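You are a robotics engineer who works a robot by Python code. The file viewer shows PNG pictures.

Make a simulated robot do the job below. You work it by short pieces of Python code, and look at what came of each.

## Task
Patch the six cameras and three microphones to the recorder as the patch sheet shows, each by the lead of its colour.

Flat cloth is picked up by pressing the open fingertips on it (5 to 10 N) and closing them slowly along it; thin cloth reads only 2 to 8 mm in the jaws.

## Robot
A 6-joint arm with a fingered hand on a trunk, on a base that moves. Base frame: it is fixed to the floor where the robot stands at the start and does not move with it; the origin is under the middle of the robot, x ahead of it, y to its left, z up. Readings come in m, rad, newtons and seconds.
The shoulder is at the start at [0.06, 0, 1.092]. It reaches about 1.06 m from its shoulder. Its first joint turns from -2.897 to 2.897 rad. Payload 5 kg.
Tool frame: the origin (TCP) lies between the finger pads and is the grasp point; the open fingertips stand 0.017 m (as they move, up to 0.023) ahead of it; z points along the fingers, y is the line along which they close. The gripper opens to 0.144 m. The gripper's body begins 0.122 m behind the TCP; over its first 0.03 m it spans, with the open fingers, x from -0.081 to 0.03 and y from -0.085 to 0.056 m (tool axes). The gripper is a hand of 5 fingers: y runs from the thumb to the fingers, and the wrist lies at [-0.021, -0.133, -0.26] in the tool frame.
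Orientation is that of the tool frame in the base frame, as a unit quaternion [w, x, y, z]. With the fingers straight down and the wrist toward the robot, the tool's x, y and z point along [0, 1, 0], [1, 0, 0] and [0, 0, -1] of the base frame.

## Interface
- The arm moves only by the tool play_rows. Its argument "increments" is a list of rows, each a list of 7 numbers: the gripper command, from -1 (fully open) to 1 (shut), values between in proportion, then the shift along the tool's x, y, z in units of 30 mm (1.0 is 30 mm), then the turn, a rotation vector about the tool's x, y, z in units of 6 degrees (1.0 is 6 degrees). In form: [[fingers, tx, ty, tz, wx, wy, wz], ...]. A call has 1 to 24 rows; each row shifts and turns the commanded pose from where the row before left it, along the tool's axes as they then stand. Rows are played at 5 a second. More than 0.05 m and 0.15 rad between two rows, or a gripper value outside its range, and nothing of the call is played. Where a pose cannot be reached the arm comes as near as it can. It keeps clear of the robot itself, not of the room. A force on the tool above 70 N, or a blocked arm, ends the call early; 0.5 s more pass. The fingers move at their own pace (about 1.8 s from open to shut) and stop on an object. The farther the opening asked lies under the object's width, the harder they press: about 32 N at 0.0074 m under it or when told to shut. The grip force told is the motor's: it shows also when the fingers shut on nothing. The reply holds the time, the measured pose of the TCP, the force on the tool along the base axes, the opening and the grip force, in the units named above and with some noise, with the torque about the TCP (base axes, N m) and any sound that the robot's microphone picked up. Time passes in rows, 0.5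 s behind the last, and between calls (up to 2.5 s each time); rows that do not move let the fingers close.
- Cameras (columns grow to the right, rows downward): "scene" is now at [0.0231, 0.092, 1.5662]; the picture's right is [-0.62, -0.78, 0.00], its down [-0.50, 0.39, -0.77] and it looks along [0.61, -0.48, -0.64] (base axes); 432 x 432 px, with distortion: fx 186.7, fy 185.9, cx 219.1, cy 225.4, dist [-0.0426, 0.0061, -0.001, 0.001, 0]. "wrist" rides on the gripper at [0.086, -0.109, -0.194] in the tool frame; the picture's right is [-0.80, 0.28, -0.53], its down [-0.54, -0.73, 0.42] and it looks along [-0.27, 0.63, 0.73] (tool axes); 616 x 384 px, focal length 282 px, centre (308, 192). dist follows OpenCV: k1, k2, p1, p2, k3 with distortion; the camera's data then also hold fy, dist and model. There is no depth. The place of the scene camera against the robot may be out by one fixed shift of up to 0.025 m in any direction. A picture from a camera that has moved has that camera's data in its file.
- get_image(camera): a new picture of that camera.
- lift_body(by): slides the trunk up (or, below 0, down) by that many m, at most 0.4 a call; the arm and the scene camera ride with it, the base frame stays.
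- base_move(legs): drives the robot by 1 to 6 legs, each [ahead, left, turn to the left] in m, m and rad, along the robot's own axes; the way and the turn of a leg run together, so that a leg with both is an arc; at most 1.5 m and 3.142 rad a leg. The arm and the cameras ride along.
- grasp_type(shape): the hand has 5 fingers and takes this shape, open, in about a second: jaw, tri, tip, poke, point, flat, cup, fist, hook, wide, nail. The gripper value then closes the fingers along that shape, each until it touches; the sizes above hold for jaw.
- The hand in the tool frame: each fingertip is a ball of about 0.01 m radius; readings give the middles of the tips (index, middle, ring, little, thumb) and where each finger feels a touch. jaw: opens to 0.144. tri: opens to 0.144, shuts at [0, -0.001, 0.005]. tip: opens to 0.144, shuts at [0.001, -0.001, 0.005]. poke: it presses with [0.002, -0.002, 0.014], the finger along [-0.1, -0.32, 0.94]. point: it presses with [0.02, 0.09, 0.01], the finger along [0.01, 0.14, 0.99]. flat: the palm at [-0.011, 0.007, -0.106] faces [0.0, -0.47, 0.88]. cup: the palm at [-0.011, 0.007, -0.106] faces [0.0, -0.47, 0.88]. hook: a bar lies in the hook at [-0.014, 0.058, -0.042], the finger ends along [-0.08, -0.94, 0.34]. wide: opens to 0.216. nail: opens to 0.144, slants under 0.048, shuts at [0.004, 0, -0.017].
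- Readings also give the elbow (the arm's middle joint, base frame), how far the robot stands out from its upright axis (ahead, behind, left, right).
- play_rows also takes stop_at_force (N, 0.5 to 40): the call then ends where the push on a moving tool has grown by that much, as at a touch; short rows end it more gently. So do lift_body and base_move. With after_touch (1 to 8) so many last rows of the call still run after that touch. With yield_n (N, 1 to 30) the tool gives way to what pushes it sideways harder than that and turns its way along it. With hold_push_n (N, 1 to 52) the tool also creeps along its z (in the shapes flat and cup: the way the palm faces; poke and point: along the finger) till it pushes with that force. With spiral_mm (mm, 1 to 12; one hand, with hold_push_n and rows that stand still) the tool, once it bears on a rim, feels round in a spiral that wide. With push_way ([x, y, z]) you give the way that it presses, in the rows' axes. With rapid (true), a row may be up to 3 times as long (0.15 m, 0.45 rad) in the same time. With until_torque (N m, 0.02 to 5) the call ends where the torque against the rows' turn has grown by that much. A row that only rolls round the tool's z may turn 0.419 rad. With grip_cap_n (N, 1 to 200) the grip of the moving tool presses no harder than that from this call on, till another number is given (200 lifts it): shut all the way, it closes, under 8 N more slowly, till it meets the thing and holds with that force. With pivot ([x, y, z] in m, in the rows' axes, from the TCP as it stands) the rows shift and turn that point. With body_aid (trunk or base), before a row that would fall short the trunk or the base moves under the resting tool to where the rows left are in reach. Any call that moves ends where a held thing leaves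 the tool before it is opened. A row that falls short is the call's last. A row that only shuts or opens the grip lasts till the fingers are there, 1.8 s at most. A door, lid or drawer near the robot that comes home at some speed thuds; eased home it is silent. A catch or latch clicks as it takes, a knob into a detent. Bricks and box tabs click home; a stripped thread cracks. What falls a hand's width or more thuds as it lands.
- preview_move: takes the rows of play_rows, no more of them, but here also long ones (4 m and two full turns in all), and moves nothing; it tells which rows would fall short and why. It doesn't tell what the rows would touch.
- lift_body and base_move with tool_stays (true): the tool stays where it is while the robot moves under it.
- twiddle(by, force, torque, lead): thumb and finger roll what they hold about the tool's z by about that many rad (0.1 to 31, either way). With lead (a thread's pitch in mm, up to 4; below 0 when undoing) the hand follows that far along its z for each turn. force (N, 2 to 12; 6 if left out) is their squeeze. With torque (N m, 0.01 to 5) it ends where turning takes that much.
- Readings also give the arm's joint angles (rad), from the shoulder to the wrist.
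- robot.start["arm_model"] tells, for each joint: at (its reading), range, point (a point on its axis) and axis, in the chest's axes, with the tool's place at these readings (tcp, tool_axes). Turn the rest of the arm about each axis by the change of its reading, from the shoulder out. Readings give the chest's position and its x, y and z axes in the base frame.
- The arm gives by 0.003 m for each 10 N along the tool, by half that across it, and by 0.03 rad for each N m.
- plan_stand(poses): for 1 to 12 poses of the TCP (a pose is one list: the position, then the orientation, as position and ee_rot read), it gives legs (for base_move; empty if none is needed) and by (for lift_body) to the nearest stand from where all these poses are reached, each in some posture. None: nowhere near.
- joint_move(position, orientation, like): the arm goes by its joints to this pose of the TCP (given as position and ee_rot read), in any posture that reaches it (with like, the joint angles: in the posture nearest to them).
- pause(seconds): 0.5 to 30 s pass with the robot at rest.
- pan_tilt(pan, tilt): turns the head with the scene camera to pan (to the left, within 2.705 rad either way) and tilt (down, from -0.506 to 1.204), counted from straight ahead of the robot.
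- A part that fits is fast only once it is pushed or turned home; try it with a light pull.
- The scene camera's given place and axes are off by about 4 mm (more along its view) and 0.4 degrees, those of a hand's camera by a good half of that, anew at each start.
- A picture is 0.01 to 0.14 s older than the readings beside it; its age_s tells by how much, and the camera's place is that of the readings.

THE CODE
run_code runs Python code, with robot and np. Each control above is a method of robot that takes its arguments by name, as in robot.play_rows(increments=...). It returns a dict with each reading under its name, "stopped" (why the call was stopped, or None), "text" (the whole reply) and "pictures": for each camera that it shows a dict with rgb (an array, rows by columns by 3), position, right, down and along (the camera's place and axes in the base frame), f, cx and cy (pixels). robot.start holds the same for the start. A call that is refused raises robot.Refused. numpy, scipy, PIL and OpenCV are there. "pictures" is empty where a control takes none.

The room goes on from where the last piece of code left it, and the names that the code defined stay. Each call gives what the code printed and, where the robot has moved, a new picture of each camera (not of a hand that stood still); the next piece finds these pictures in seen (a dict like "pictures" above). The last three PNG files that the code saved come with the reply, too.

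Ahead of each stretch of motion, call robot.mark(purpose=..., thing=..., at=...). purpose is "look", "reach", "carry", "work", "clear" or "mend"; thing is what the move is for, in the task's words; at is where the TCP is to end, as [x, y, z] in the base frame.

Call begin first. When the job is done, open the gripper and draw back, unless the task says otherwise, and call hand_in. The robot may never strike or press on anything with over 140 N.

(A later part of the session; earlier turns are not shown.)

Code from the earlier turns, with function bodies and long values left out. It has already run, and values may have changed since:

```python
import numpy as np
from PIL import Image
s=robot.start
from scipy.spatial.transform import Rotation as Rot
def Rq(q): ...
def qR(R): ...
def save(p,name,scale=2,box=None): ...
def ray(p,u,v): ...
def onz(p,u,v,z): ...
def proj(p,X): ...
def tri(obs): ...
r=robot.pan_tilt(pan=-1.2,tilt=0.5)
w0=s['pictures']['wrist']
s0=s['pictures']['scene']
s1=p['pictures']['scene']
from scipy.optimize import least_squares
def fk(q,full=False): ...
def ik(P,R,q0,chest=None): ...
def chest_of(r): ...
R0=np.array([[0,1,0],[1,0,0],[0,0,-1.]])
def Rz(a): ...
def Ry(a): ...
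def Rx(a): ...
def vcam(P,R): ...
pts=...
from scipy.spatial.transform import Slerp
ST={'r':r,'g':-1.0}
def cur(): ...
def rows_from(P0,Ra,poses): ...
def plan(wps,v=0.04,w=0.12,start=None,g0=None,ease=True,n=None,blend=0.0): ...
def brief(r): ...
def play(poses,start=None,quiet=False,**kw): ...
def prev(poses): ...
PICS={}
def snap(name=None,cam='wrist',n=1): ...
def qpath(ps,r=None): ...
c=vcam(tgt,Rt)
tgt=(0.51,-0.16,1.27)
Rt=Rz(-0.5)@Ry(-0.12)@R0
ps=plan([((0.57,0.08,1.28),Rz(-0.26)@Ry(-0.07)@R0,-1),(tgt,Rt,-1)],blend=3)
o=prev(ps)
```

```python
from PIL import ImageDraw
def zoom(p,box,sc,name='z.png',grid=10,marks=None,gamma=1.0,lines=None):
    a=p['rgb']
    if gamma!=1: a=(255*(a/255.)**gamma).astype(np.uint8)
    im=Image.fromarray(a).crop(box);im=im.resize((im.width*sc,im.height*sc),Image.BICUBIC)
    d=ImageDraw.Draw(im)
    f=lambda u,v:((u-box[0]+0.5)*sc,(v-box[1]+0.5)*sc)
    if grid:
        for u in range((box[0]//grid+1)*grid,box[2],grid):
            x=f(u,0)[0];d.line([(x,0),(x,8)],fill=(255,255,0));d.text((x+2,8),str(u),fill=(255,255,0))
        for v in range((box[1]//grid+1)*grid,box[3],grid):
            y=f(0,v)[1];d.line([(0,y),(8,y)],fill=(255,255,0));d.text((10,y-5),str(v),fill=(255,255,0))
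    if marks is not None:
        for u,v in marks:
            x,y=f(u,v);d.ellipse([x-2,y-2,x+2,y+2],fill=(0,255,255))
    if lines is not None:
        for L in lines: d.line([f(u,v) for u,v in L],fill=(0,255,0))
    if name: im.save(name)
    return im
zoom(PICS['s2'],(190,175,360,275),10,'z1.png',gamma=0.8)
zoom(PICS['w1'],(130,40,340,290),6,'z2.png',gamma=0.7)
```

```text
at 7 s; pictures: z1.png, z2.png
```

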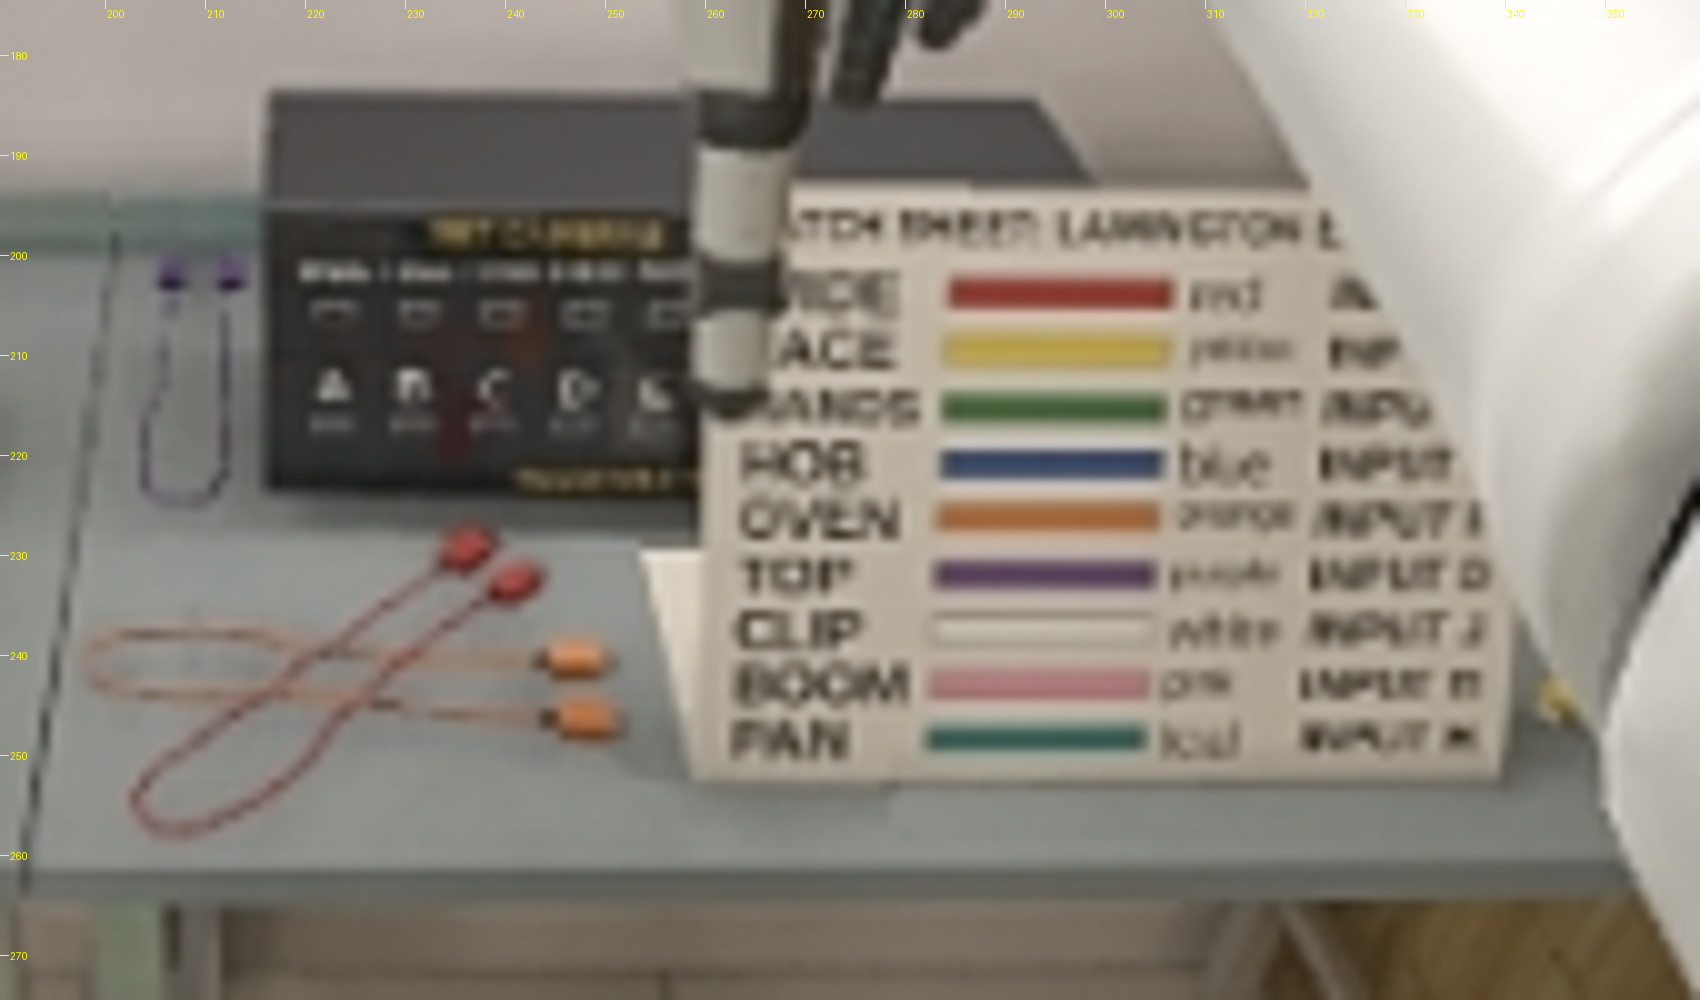

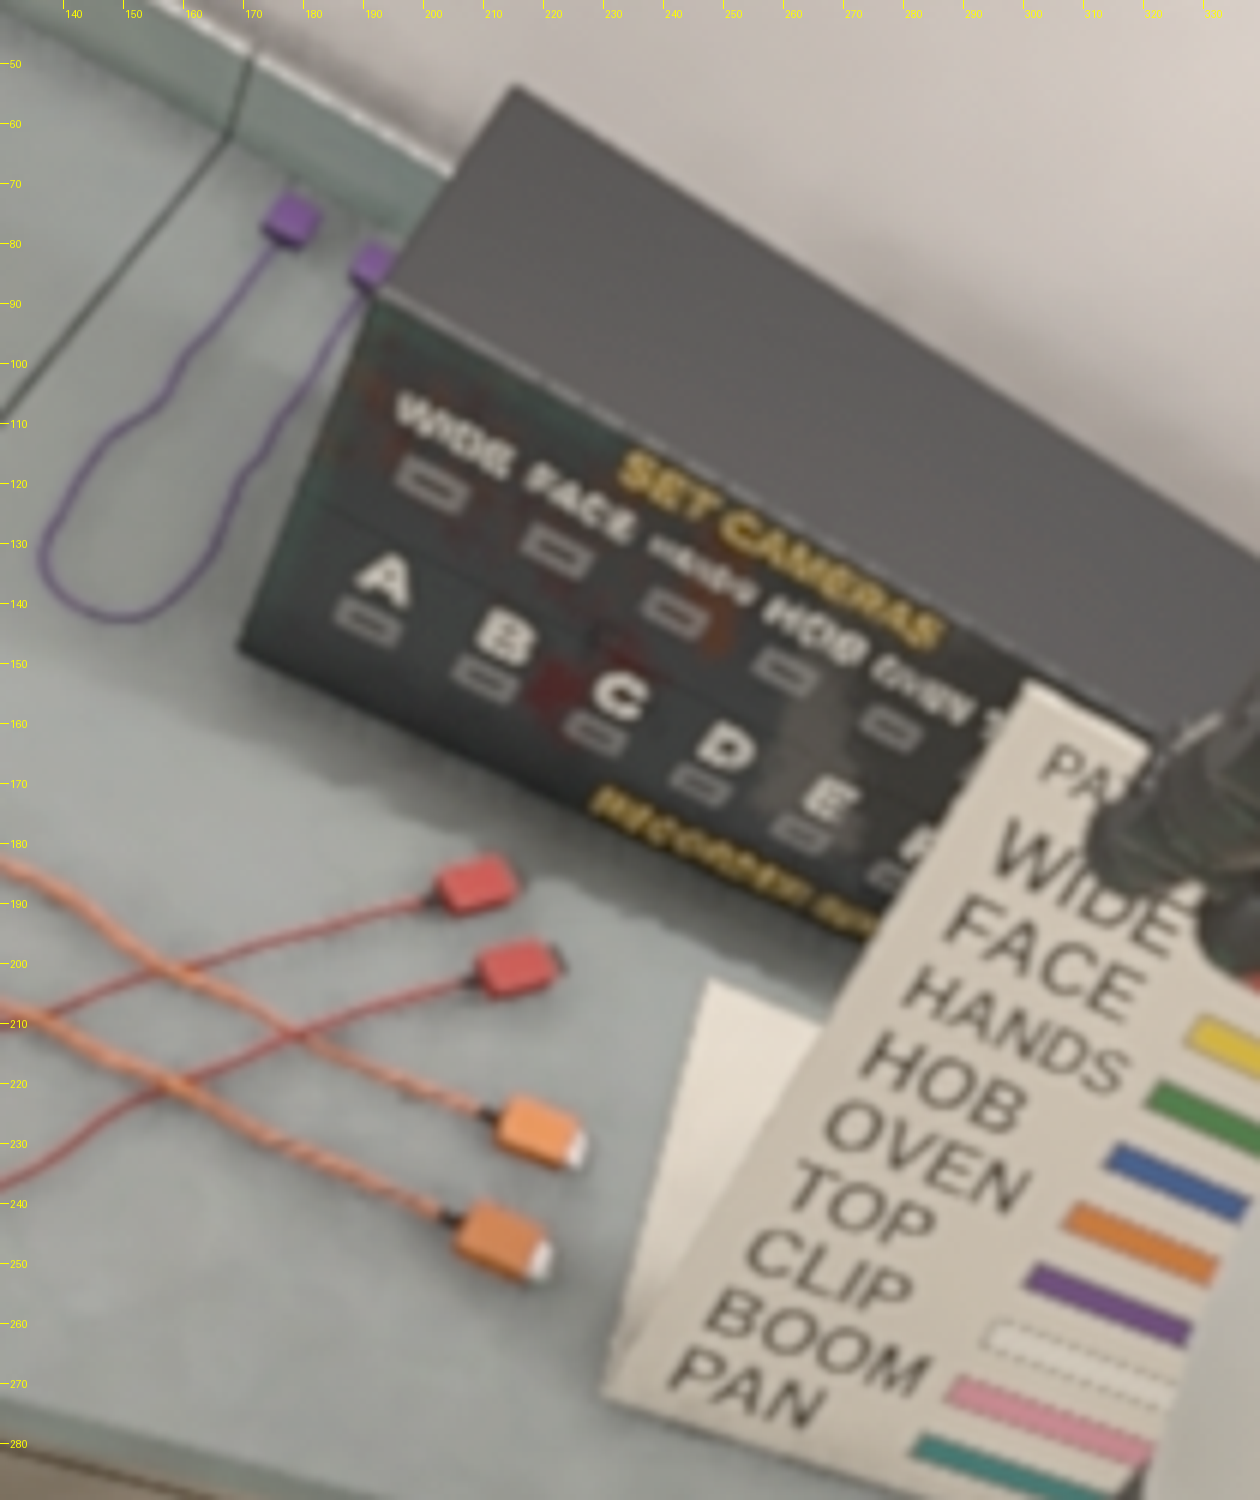

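```python
S2,W1=PICS['s2'],PICS['w1']
F={'rec_TLback':((216.5,183.7),(215.5,53.3)),'rec_TLfront':((216,195.2),(192,87.5)),'rec_BL':((216,223.4),(168.7,147.5)),
'WIDE':((222.8,205.7),(201.5,120.5)),'FACE':((231.3,205.7),(222.3,131.3)),'HANDS':((239.6,205.8),(242,141.8)),'HOB':((248,205.8),(260.5,151.7)),
'A':((222.7,216.8),(190.8,143.2)),'B':((230.8,216.8),(210.5,152.7)),'C':((238.8,216.8),(228.7,161.7)),'D':((246.8,217),(246.2,170.3)),
'sheetBL':((258.6,252.3),(229.5,272.3)),'sheetBackL':((253.4,229.4),(247.5,202.5)),
'purple1':((206.6,201.5),(178,76)),'red1':((236.2,229),(209,186.5)),'red2':((241,232.5),(215.8,200.3)),'or1':((247.2,240.3),(219,227.8)),'or2':((248.2,246.3),(212.7,246)),
'seam_back':((200.8,199),(167.8,62)),'seam_front':((192.3,261.5),(22,244.5))}
yaw0=-0.30
for k,(a,b) in F.items():
    X,e=tri([(S2,*a),(W1,*b)]);print(k,np.round(X,3),np.round(Rz(-yaw0)@X,3),e)
print(tri([(W1,300.5,152.5),(s1,78.5,246)]))
print(tri([(W1,229.5,272.3),(w0,418,314)]))
```

```text
rec_TLback [ 0.957 -0.146  1.134] [0.957 0.143 1.134] [array([0.2, 0.1]), array([-0.5, -0.5])]
rec_TLfront [ 0.846 -0.108  1.126] [0.84  0.146 1.126] [array([-0.1, -0. ]), array([0.3, 0.3])]
rec_BL [ 0.881 -0.117  0.922] [0.876 0.149 0.922] [array([-0.1, -0. ]), array([0.3, 0.2])]
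WIDE [ 0.855 -0.147  1.052] [0.86  0.112 1.052] [array([-0.3, -0. ]), array([0.7, 0.5])]
FACE [ 0.842 -0.189  1.052] [0.861 0.068 1.052] [array([-0.6, -0. ]), array([1.4, 0.8])]
HANDS [ 0.833 -0.232  1.049] [0.864 0.024 1.049] [array([-0.7,  0.1]), array([1.8, 0.7])]
HOB [ 0.822 -0.276  1.046] [ 0.867 -0.021  1.046] [array([-0.9,  0.2]), array([2.3, 0.6])]
A [ 0.86  -0.149  0.977] [0.866 0.112 0.977] [array([-0.3, -0. ]), array([0.7, 0.4])]
B [ 0.847 -0.191  0.977] [0.865 0.067 0.977] [array([-0.5, -0. ]), array([1.2, 0.6])]
C [ 0.834 -0.233  0.976] [0.865 0.024 0.976] [array([-0.7,  0.1]), array([1.8, 0.7])]
D [ 0.825 -0.277  0.971] [ 0.87  -0.021  0.971] [array([-0.9,  0.2]), array([2.1, 0.6])]
sheetBL [ 0.609 -0.252  0.905] [ 0.656 -0.061  0.905] [array([-0.9,  0.2]), array([2.2, 0.4])]
sheetBackL [ 0.776 -0.303  0.912] [ 0.831 -0.06   0.912] [array([-0.8,  0.2]), array([1.8, 0.4])]
purple1 [ 1.096 -0.119  0.949] [1.082 0.21  0.949] [array([0.3, 0.1]), array([-0.8, -0.9])]
red1 [ 0.794 -0.205  0.925] [0.819 0.039 0.925] [array([-0.6,  0. ]), array([1.6, 0.6])]
red2 [ 0.766 -0.223  0.917] [0.798 0.014 0.917] [array([-0.7,  0.1]), array([1.7, 0.6])]
or1 [ 0.703 -0.231  0.911] [ 0.74  -0.013  0.911] [array([-0.9,  0.1]), array([2.2, 0.6])]
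or2 [ 0.662 -0.219  0.908] [ 0.697 -0.013  0.908] [array([-1. ,  0.1]), array([2.6, 0.6])]
seam_back [ 1.141 -0.092  0.947] [1.117 0.249 0.947] [array([0.6, 0.3]), array([-1.5, -1.9])]
seam_front [0.658 0.067 0.893] [0.609 0.259 0.893] [array([-0., -0.]), array([0.1, 0. ])]
(array([ 0.77721345, -0.32144654,  1.1270312 ]), [array([ 4.9, -1.4]), array([-0.9,  2.2])])
(array([ 0.62274168, -0.25835945,  0.87560798]), [array([-0.6, -1.6]), array([0.1, 1.3])])
at 7 s; pictures: none, as the robot has not moved
```

```python
RB=Rz(yaw0)
def B(x,y,z): return RB@np.array([x,y,z],float)
def iB(X): return RB.T@np.array(X,float)
pts={'sheetBR':B(0.656,-0.41,0.89),'sheetTR':B(0.83,-0.41,1.125),'sheetTL':B(0.83,-0.07,1.125),'FR':B(0.61,-0.87,0.89),'BR':B(1.15,-0.87,0.89),'recBR':B(0.865,-0.28,0.89),'backM':B(1.15,-0.4,0.89),'frontM':B(0.61,-0.4,0.89)}
print([np.round(iB(onz(W1,*uv,0.89)),3) for uv in [(457,360),(443,351),(22,244.5),(167.8,62),(229.5,272.3),(247.5,202.5),(168.7,147.5)]])
for P,yaw,pitch in [((0.55,-0.50,1.27),-0.55,-0.1),((0.6,-0.55,1.27),-0.7,-0.1),((0.62,-0.55,1.27),-0.8,-0.0),((0.65,-0.52,1.27),-1.0,0.0),((0.65,-0.45,1.27),-1.1,0.0)]:
    R=Rz(yaw0+yaw)@Ry(pitch)@R0
    q,e=ik(B(*P),R,ST['r']['joint angles'],chest_of(ST['r']))
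    c=vcam(B(*P),R);print(P,yaw,pitch,np.round(q,2),round(e,4),np.round(iB(c['position']),2))
    print('   ',{k:np.round(proj(c,v)[0]).astype(int).tolist() for k,v in pts.items()})
```

```text
[array([ 0.608, -0.81 ,  0.89 ]), array([ 0.623, -0.749,  0.89 ]), array([0.61, 0.26, 0.89]), array([1.191, 0.26 , 0.89 ]), array([ 0.662, -0.06 ,  0.89 ]), array([ 0.847, -0.062,  0.89 ]), array([0.904, 0.152, 0.89 ])]
(0.55, -0.5, 1.27) -0.55 -0.1 [ 1.22  0.4   0.    0.99 -0.06  1.25 -0.76] 0.0 [ 0.49 -0.36  1.45]
    {'sheetBR': [125, 272], 'sheetTR': [155, 101], 'sheetTL': [-373, -38], 'FR': [333, 279], 'BR': [293, 122], 'recBR': [47, 159], 'backM': [135, 75], 'frontM': [116, 301]}
(0.6, -0.55, 1.27) -0.7 -0.1 [ 1.17  0.71  0.    0.51 -0.28  1.41 -0.57] 0.0 [ 0.56 -0.4   1.45]
    {'sheetBR': [76, 322], 'sheetTR': [72, 126], 'sheetTL': [-1172, 4], 'FR': [317, 281], 'BR': [258, 114], 'recBR': [-46, 201], 'backM': [60, 78], 'frontM': [69, 359]}
(0.62, -0.55, 1.27) -0.8 -0.0 [ 1.12  0.88  0.    0.21 -0.47  1.61 -0.49] 0.0161 [ 0.61 -0.41  1.46]
    {'sheetBR': [95, 322], 'sheetTR': [60, 139], 'sheetTL': [-1395, 167], 'FR': [324, 261], 'BR': [254, 89], 'recBR': [-46, 213], 'backM': [40, 67], 'frontM': [92, 356]}
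(0.65, -0.52, 1.27) -1.0 0.0 [ 1.02  0.88  0.    0.21 -0.66  1.64 -0.23] 0.0161 [ 0.66 -0.38  1.46]
    {'sheetBR': [126, 347], 'sheetTR': [64, 186], 'sheetTL': [-1972, 681], 'FR': [326, 243], 'BR': [227, 78], 'recBR': [-51, 271], 'backM': [-7, 91], 'frontM': [132, 379]}
(0.65, -0.45, 1.27) -1.1 0.0 [ 0.91  0.73  0.    0.43 -0.8   1.68 -0.06] 0.0 [ 0.68 -0.31  1.46]
    {'sheetBR': [172, 321], 'sheetTR': [123, 176], 'sheetTL': [-999, 559], 'FR': [335, 218], 'BR': [226, 67], 'recBR': [5, 264], 'backM': [11, 93], 'frontM': [181, 348]}
at 7 s; pictures: none, as the robot has not moved
```

```python
tgt=B(0.60,-0.46,1.27);Rt=Rz(yaw0-0.85)@Ry(-0.05)@R0
ps=plan([(tgt,Rt,-1)])
print(np.round(qpath(ps)[-1],2));o=prev(ps)
if 'every row' in o['text']:
    robot.mark(purpose="look",thing="the other leads and the patch sheet",at=list(tgt))
    play(ps)
    save(snap('w2',n=4),'w.png',3);zoom(snap('s3','scene',n=6),(190,170,400,290),8,'z1.png',gamma=0.8)
```

```text
[ 1.03  0.42  0.    0.93 -0.45  1.29 -0.22  0.  ]
every row is in reach
fingertips at the last pose, as now bent (base frame): [[0.479, -0.686, 1.268], [0.456, -0.697, 1.267], [0.435, -0.707, 1.273], [0.413, -0.712, 1.299], [0.404, -0.54, 1.262]]
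t:10.5 | position:[0.4363, -0.6161, 1.269] | ee_rot:[0.025, 0.978, 0.209, 0.007] | ft_force:[-0.7, 1.0, 0.3] | ft_torque:[0.0, 0.02, 0.01] | opening:0.1438 | finger_force:0.1 | joint angles:[1.028, 0.417, 0.0, 0.942, -0.445, 1.285, -0.222] | stopped: None
    joints allow a turn about the tool's z of : [0.873, -0.873]
at 10 s; pictures: scene, wrist, w.png, z1.png
```

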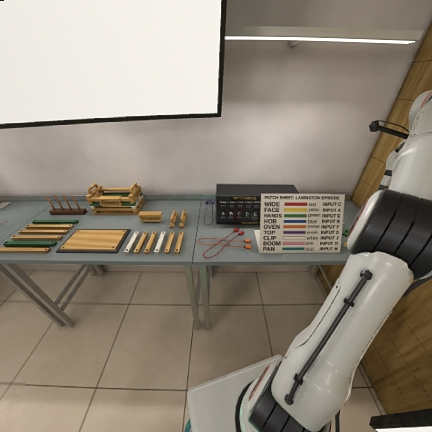

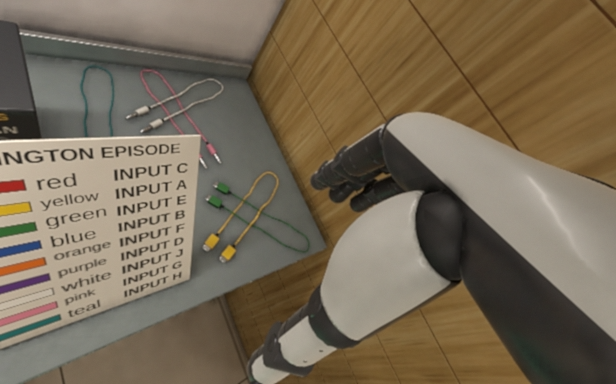

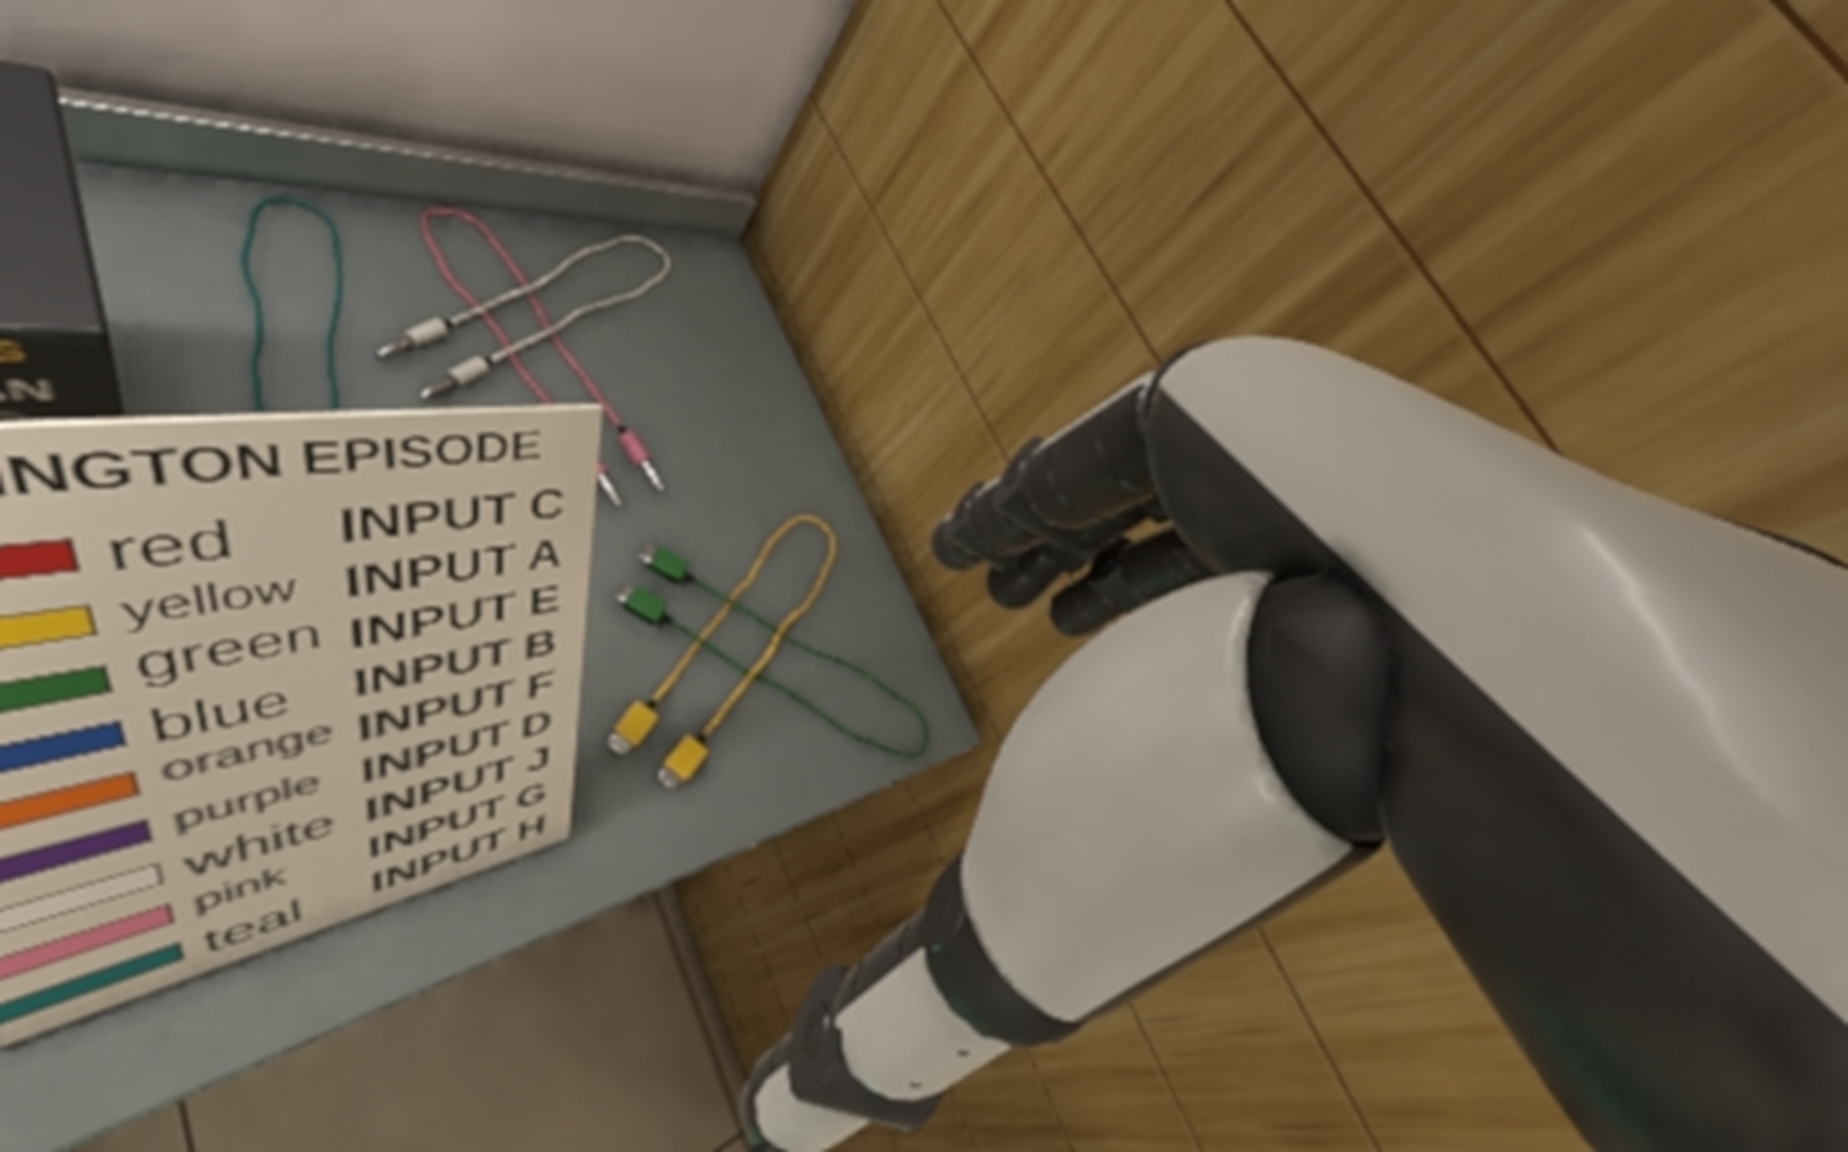

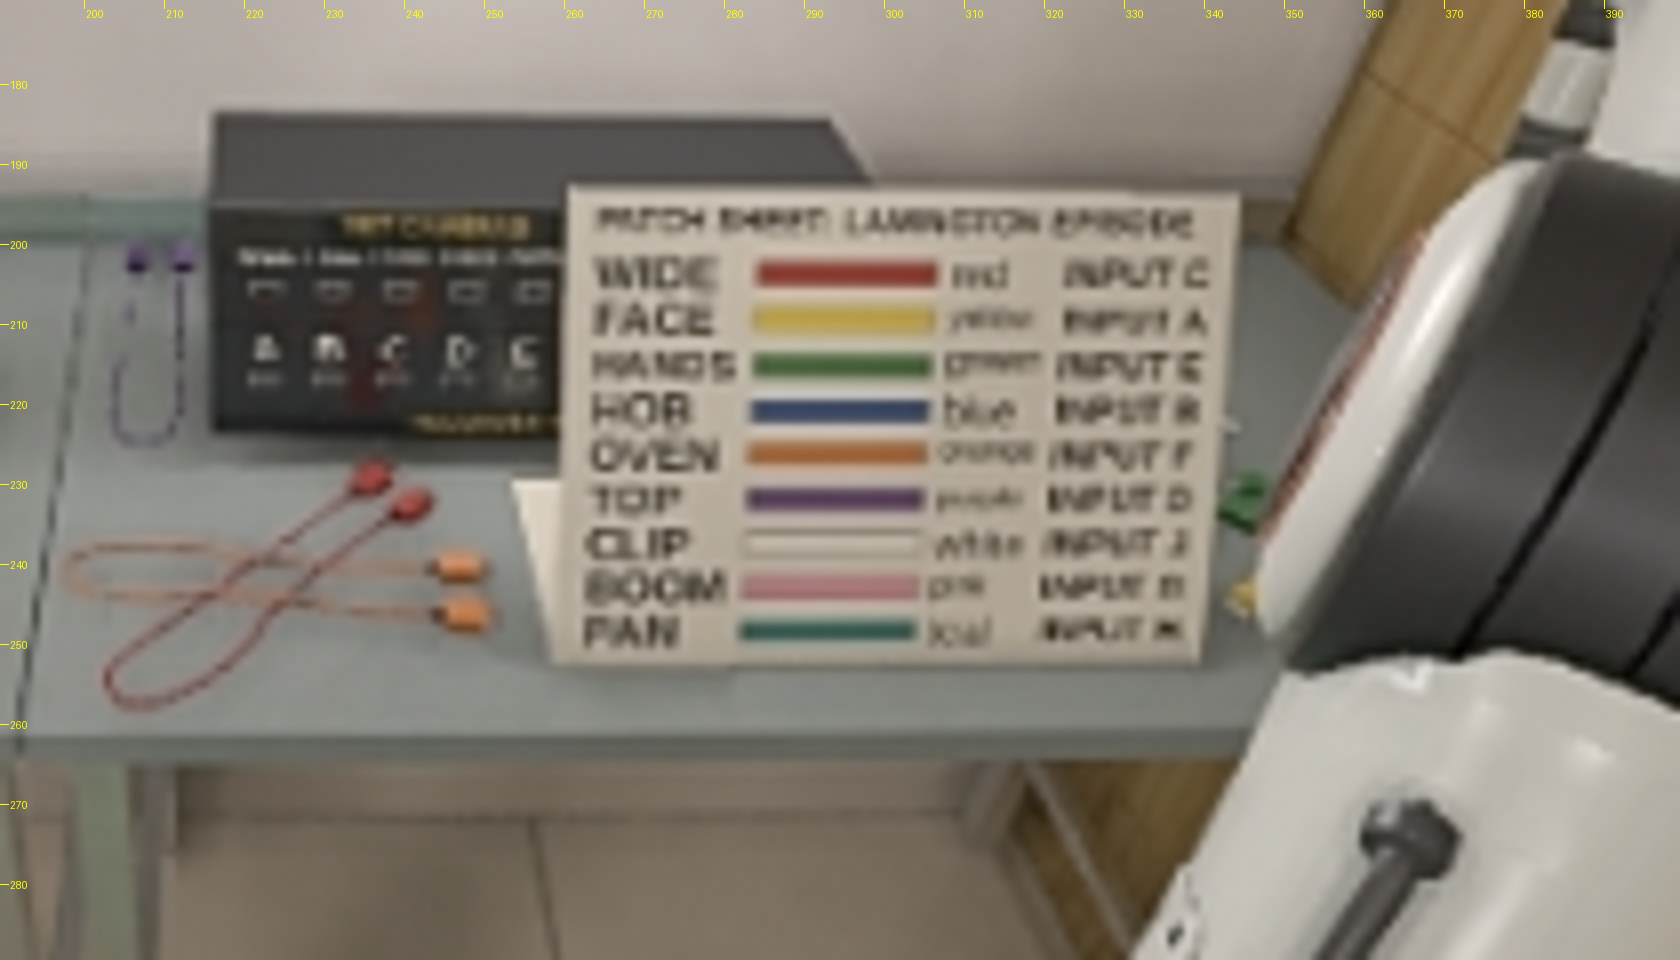

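```python
W2=PICS['w2'];S3=PICS['s3']
zoom(W2,(0,10,260,180),7,'z1.png',gamma=0.8)
zoom(W2,(150,150,340,300),8,'z2.png',gamma=0.8)
zoom(W1,(380,280,480,384),8,'z3.png',gamma=0.8)
```

```text
at 10 s; pictures: z1.png, z2.png, z3.png
```

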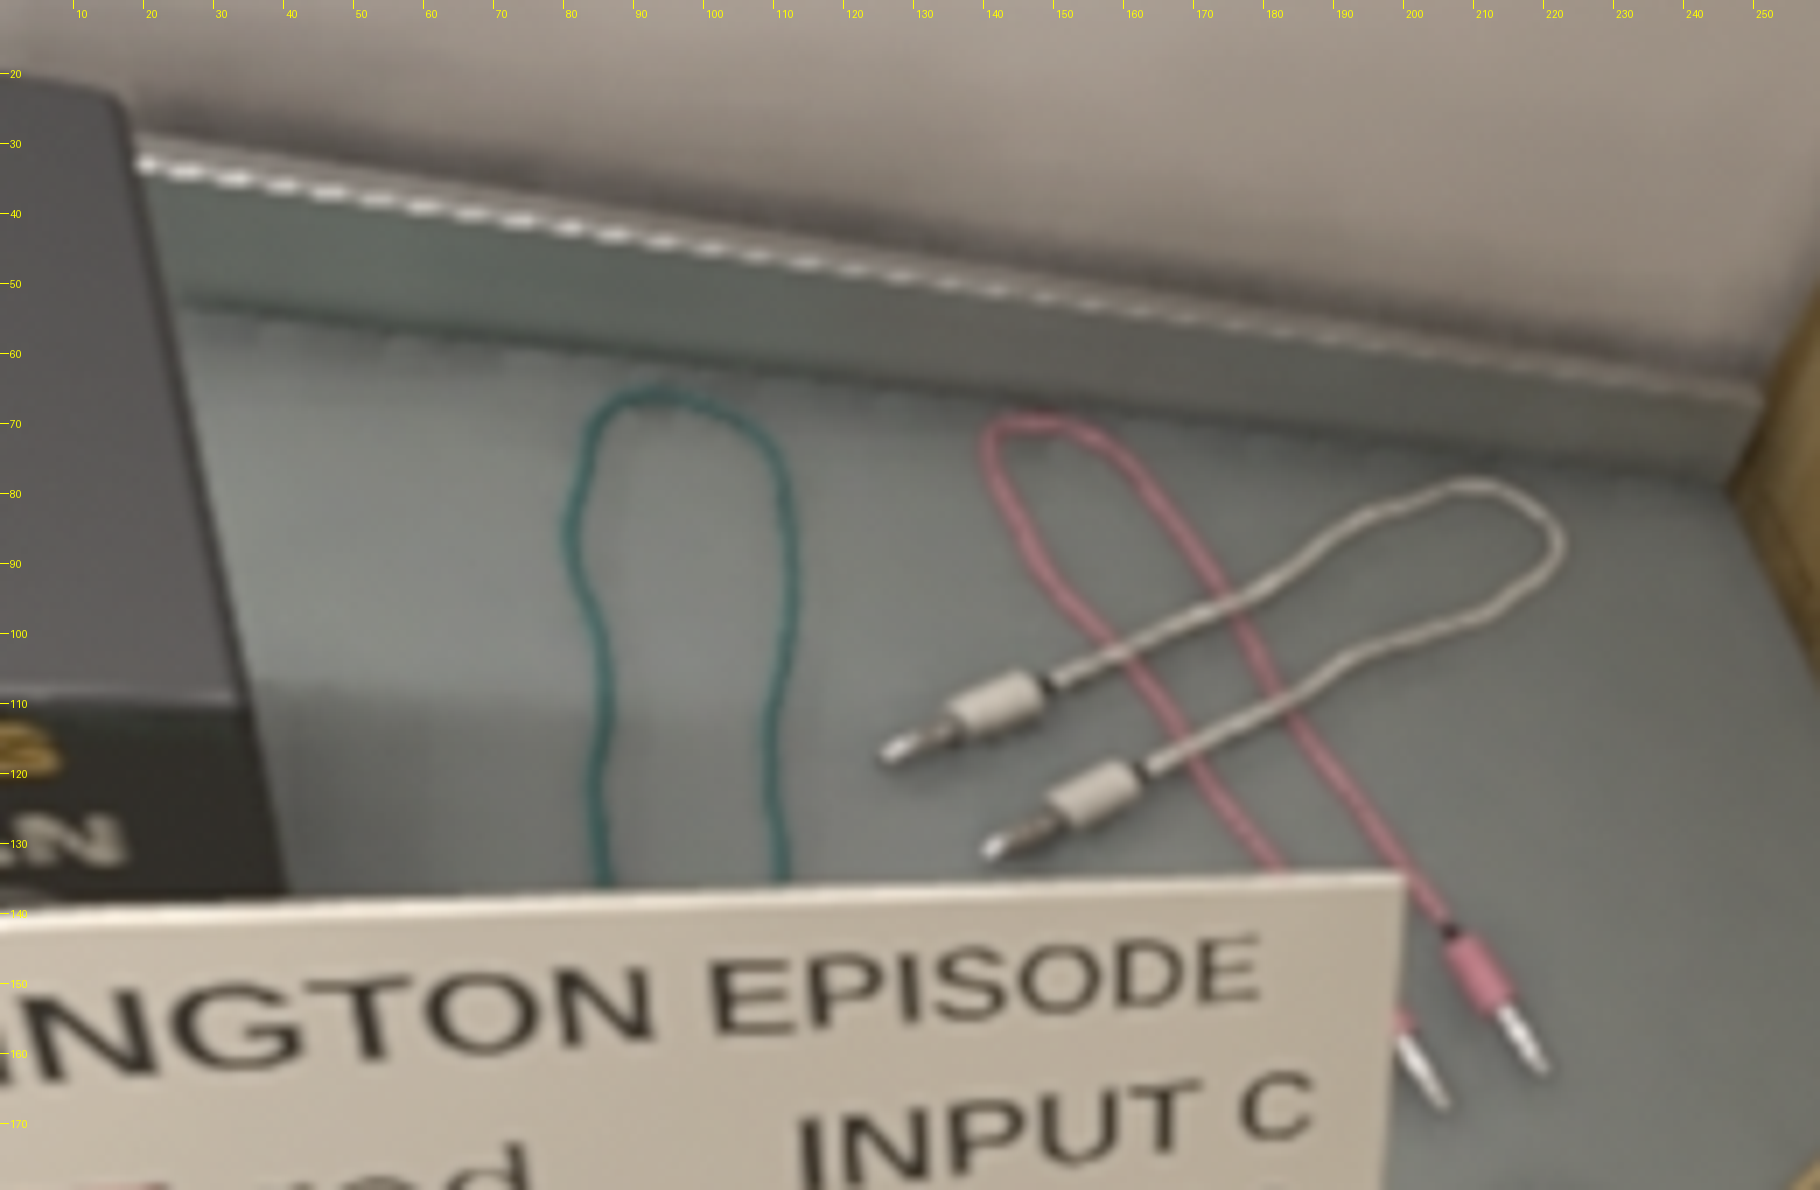

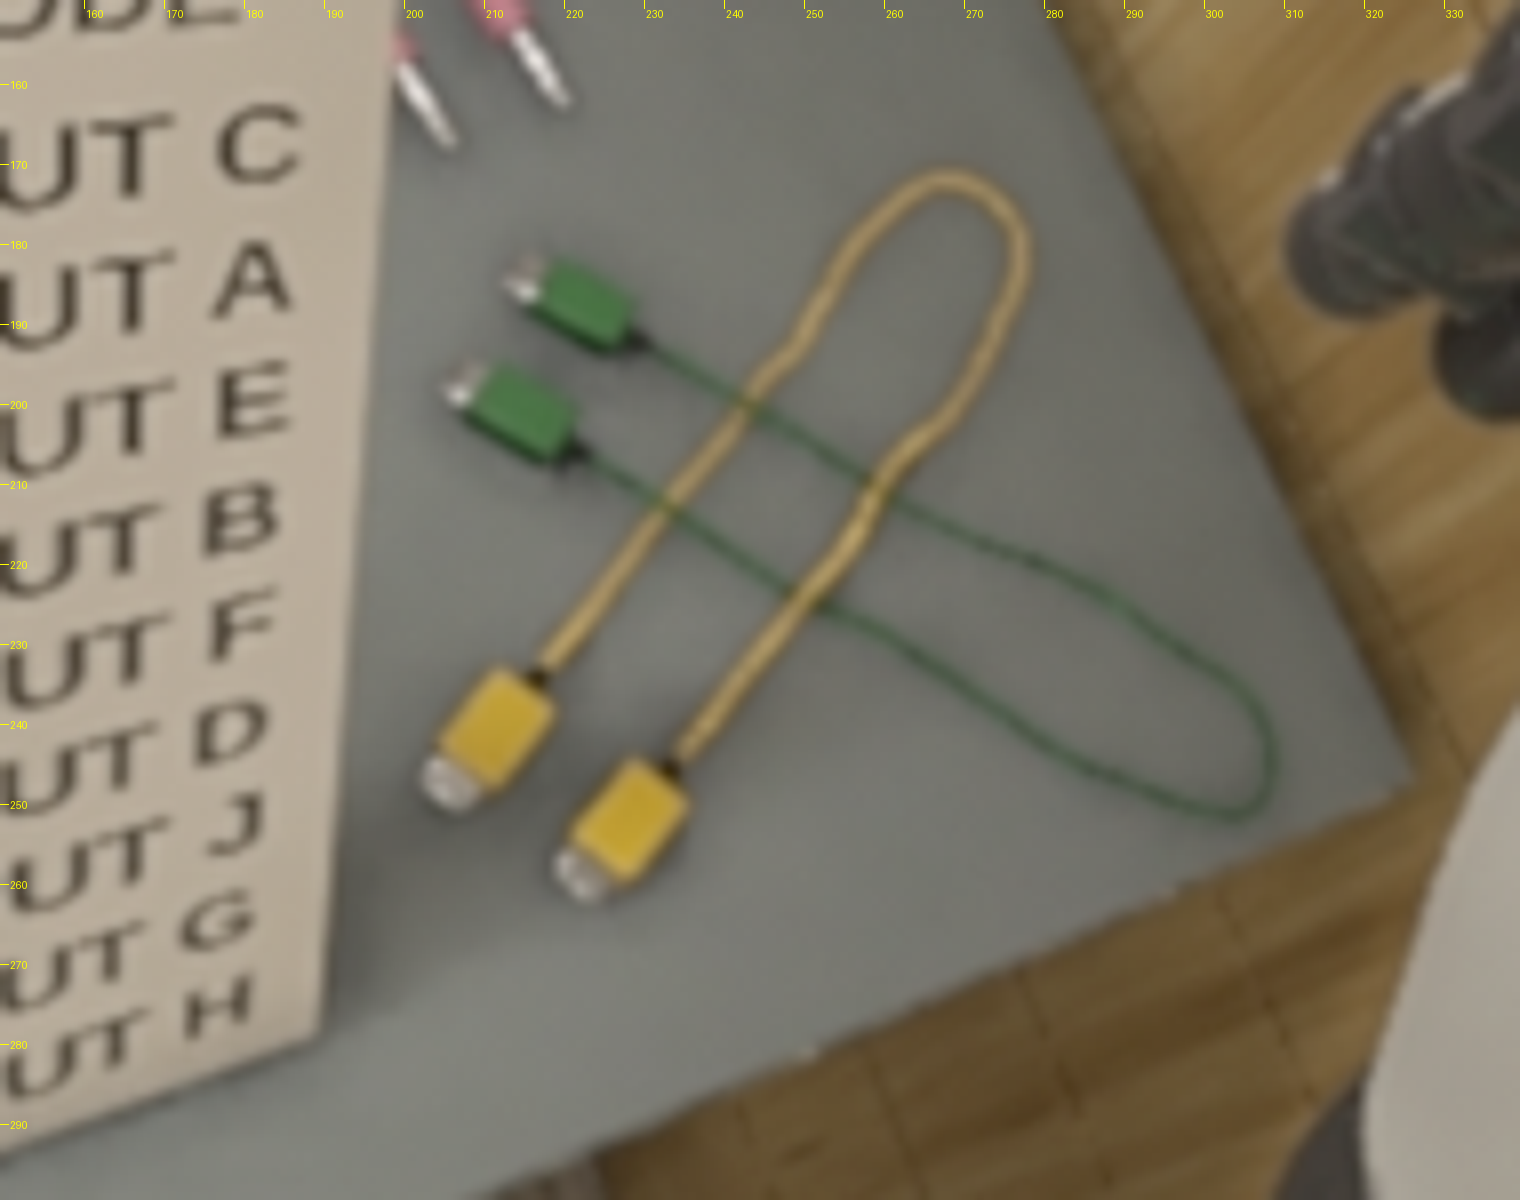

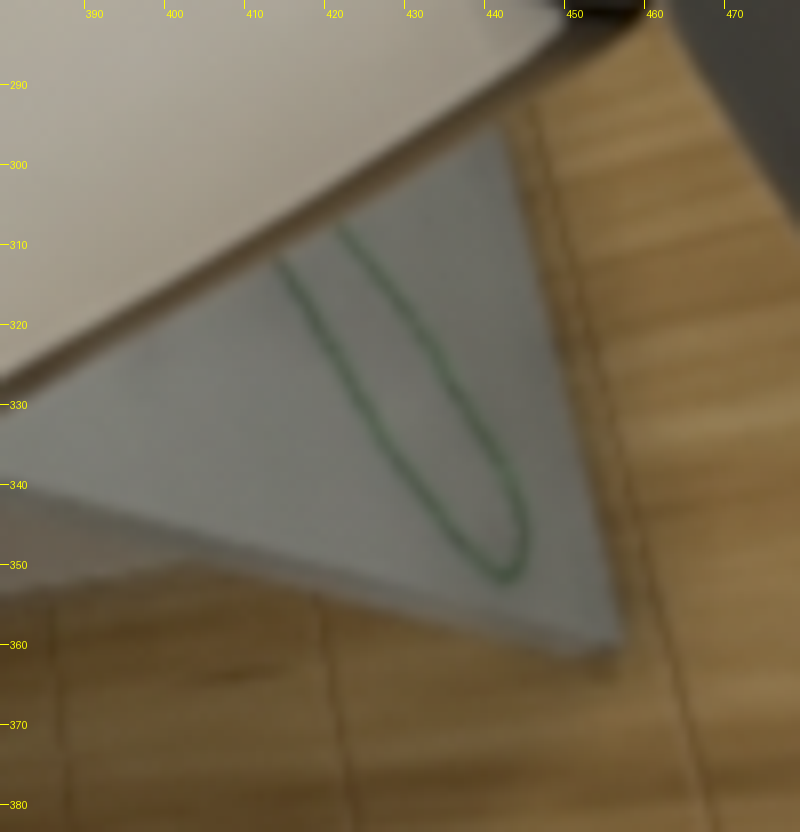

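```python
def adj(p,dp,dr,hand):
    A=np.stack([p['right'],p['down'],p['along']],1);q=dict(p)
    q['position']=np.array(p['position'])+(A@dp if hand else dp)
    A=A@Rot.from_rotvec(dr).as_matrix();q['right'],q['down'],q['along']=A.T
    return q
OBS={k:[('s3',*a),('w1',*b)] for k,(a,b) in F.items()}
OBS['sheetBL'].append(('w0',418,314))
OBS['corner']=[('w1',457.5,359),('w2',326.5,247.5)]
OBS['greenloop']=[('w1',443,351.7),('w2',306,250.5)]
OBS['sheetTR']=[('s3',344.5,193.6),('w2',200.5,134.5)]
OBS['sheetBR']=[('s3',339.3,252.2),('w2',189.5,279)]
OBS['sheetTL']=[('s3',260.5,192.5),('w1',300.5,152.5)]
OBS['rec_TRback']=[('s3',293,184.5),('w2',17,23)]
OBS['backcorner']=[('s3',349.5,199.8),('w2',246.5,78.5)]
FLAT={'rec_BL':0,'sheetBL':0.001,'sheetBR':0.001,'sheetBackL':0.003,'seam_back':0,'seam_front':0,'corner':0,'greenloop':0.002,'backcorner':0,'purple1':0.008,'red1':0.008,'red2':0.008,'or1':0.008,'or2':0.008}
names=list(OBS)
X0=np.array([tri([(PICS[c],u,v) for c,u,v in OBS[k]])[0] for k in names])
def res(x):
    h=x[0];out=[]
    C={c:adj(PICS[c],x[1:4],x[4:7],False) if c[0]=='s' else adj(PICS[c],x[7:10],x[10:13],True) for c in ['s3','w0','w1','w2']}
    X=x[13:].reshape(-1,3)
    for k,P in zip(names,X):
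        for c,u,v in OBS[k]: out+=list((proj(C[c],P)[0]-[u,v])/0.5)
        if k in FLAT: out.append((P[2]-h-FLAT[k])/0.002)
    out+=list(x[1:4]/0.015)+list(x[4:7]/0.007)+list(x[7:10]/0.0025)+list(x[10:13]/0.004)
    return np.array(out)
o=least_squares(res,np.r_[0.89,np.zeros(12),X0.ravel()]);x=o.x
print(np.round(x[:13],4),np.sqrt(np.mean(o.fun**2)))
PT=dict(zip(names,x[13:].reshape(-1,3)))
for k in names: print(k,np.round(iB(PT[k]),4))
```

```text
[ 8.62e-01  2.70e-03  1.45e-02 -1.39e-02 -2.80e-03  5.40e-03  1.90e-03
 -4.00e-04 -6.00e-04  1.20e-03  1.10e-03 -2.50e-03  5.00e-03] 0.40428305586529273
rec_TLback [1.1029 0.1526 1.0489]
rec_TLfront [0.9224 0.1557 1.0642]
rec_BL [0.9309 0.1566 0.862 ]
WIDE [0.9301 0.1158 0.991 ]
FACE [0.9283 0.0673 0.9921]
HANDS [0.9263 0.0188 0.9925]
HOB [ 0.9217 -0.0288  0.9953]
A [0.9237 0.1159 0.9171]
B [0.9218 0.0676 0.9183]
C [0.9183 0.0206 0.9205]
D [ 0.9191 -0.0275  0.9182]
sheetBL [ 0.6763 -0.0644  0.8643]
sheetBackL [ 0.8667 -0.0665  0.865 ]
purple1 [1.1885 0.2259 0.8699]
red1 [0.8628 0.0376 0.8701]
red2 [0.8324 0.0119 0.8699]
or1 [ 0.7651 -0.0146  0.8699]
or2 [ 0.7176 -0.0132  0.8699]
seam_back [1.235  0.2701 0.862 ]
seam_front [0.6219 0.2706 0.8615]
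corner [ 0.6193 -0.8495  0.8618]
greenloop [ 0.6316 -0.7794  0.8632]
sheetTR [ 0.8238 -0.4885  1.1261]
sheetBR [ 0.6726 -0.4869  0.8633]
sheetTL [ 0.8199 -0.0624  1.1327]
rec_TRback [ 1.0811 -0.326   1.0555]
backcorner [ 1.2298 -0.8621  0.8619]
at 10 s; pictures: none, as the robot has not moved
```

```python
XS=x[:13].copy()
def cal(p):
    return adj(p,XS[1:4],XS[4:7],False) if 'dist' in p else adj(p,XS[7:10],XS[10:13],True)
zoom(s1,(220,280,432,432),6,'z1.png',gamma=0.7)
zoom(s0,(280,280,432,432),6,'z2.png',gamma=0.7)
zoom(S3,(150,300,432,432),5,'z3.png',gamma=0.7)
```

```text
at 10 s; pictures: z1.png, z2.png, z3.png
```

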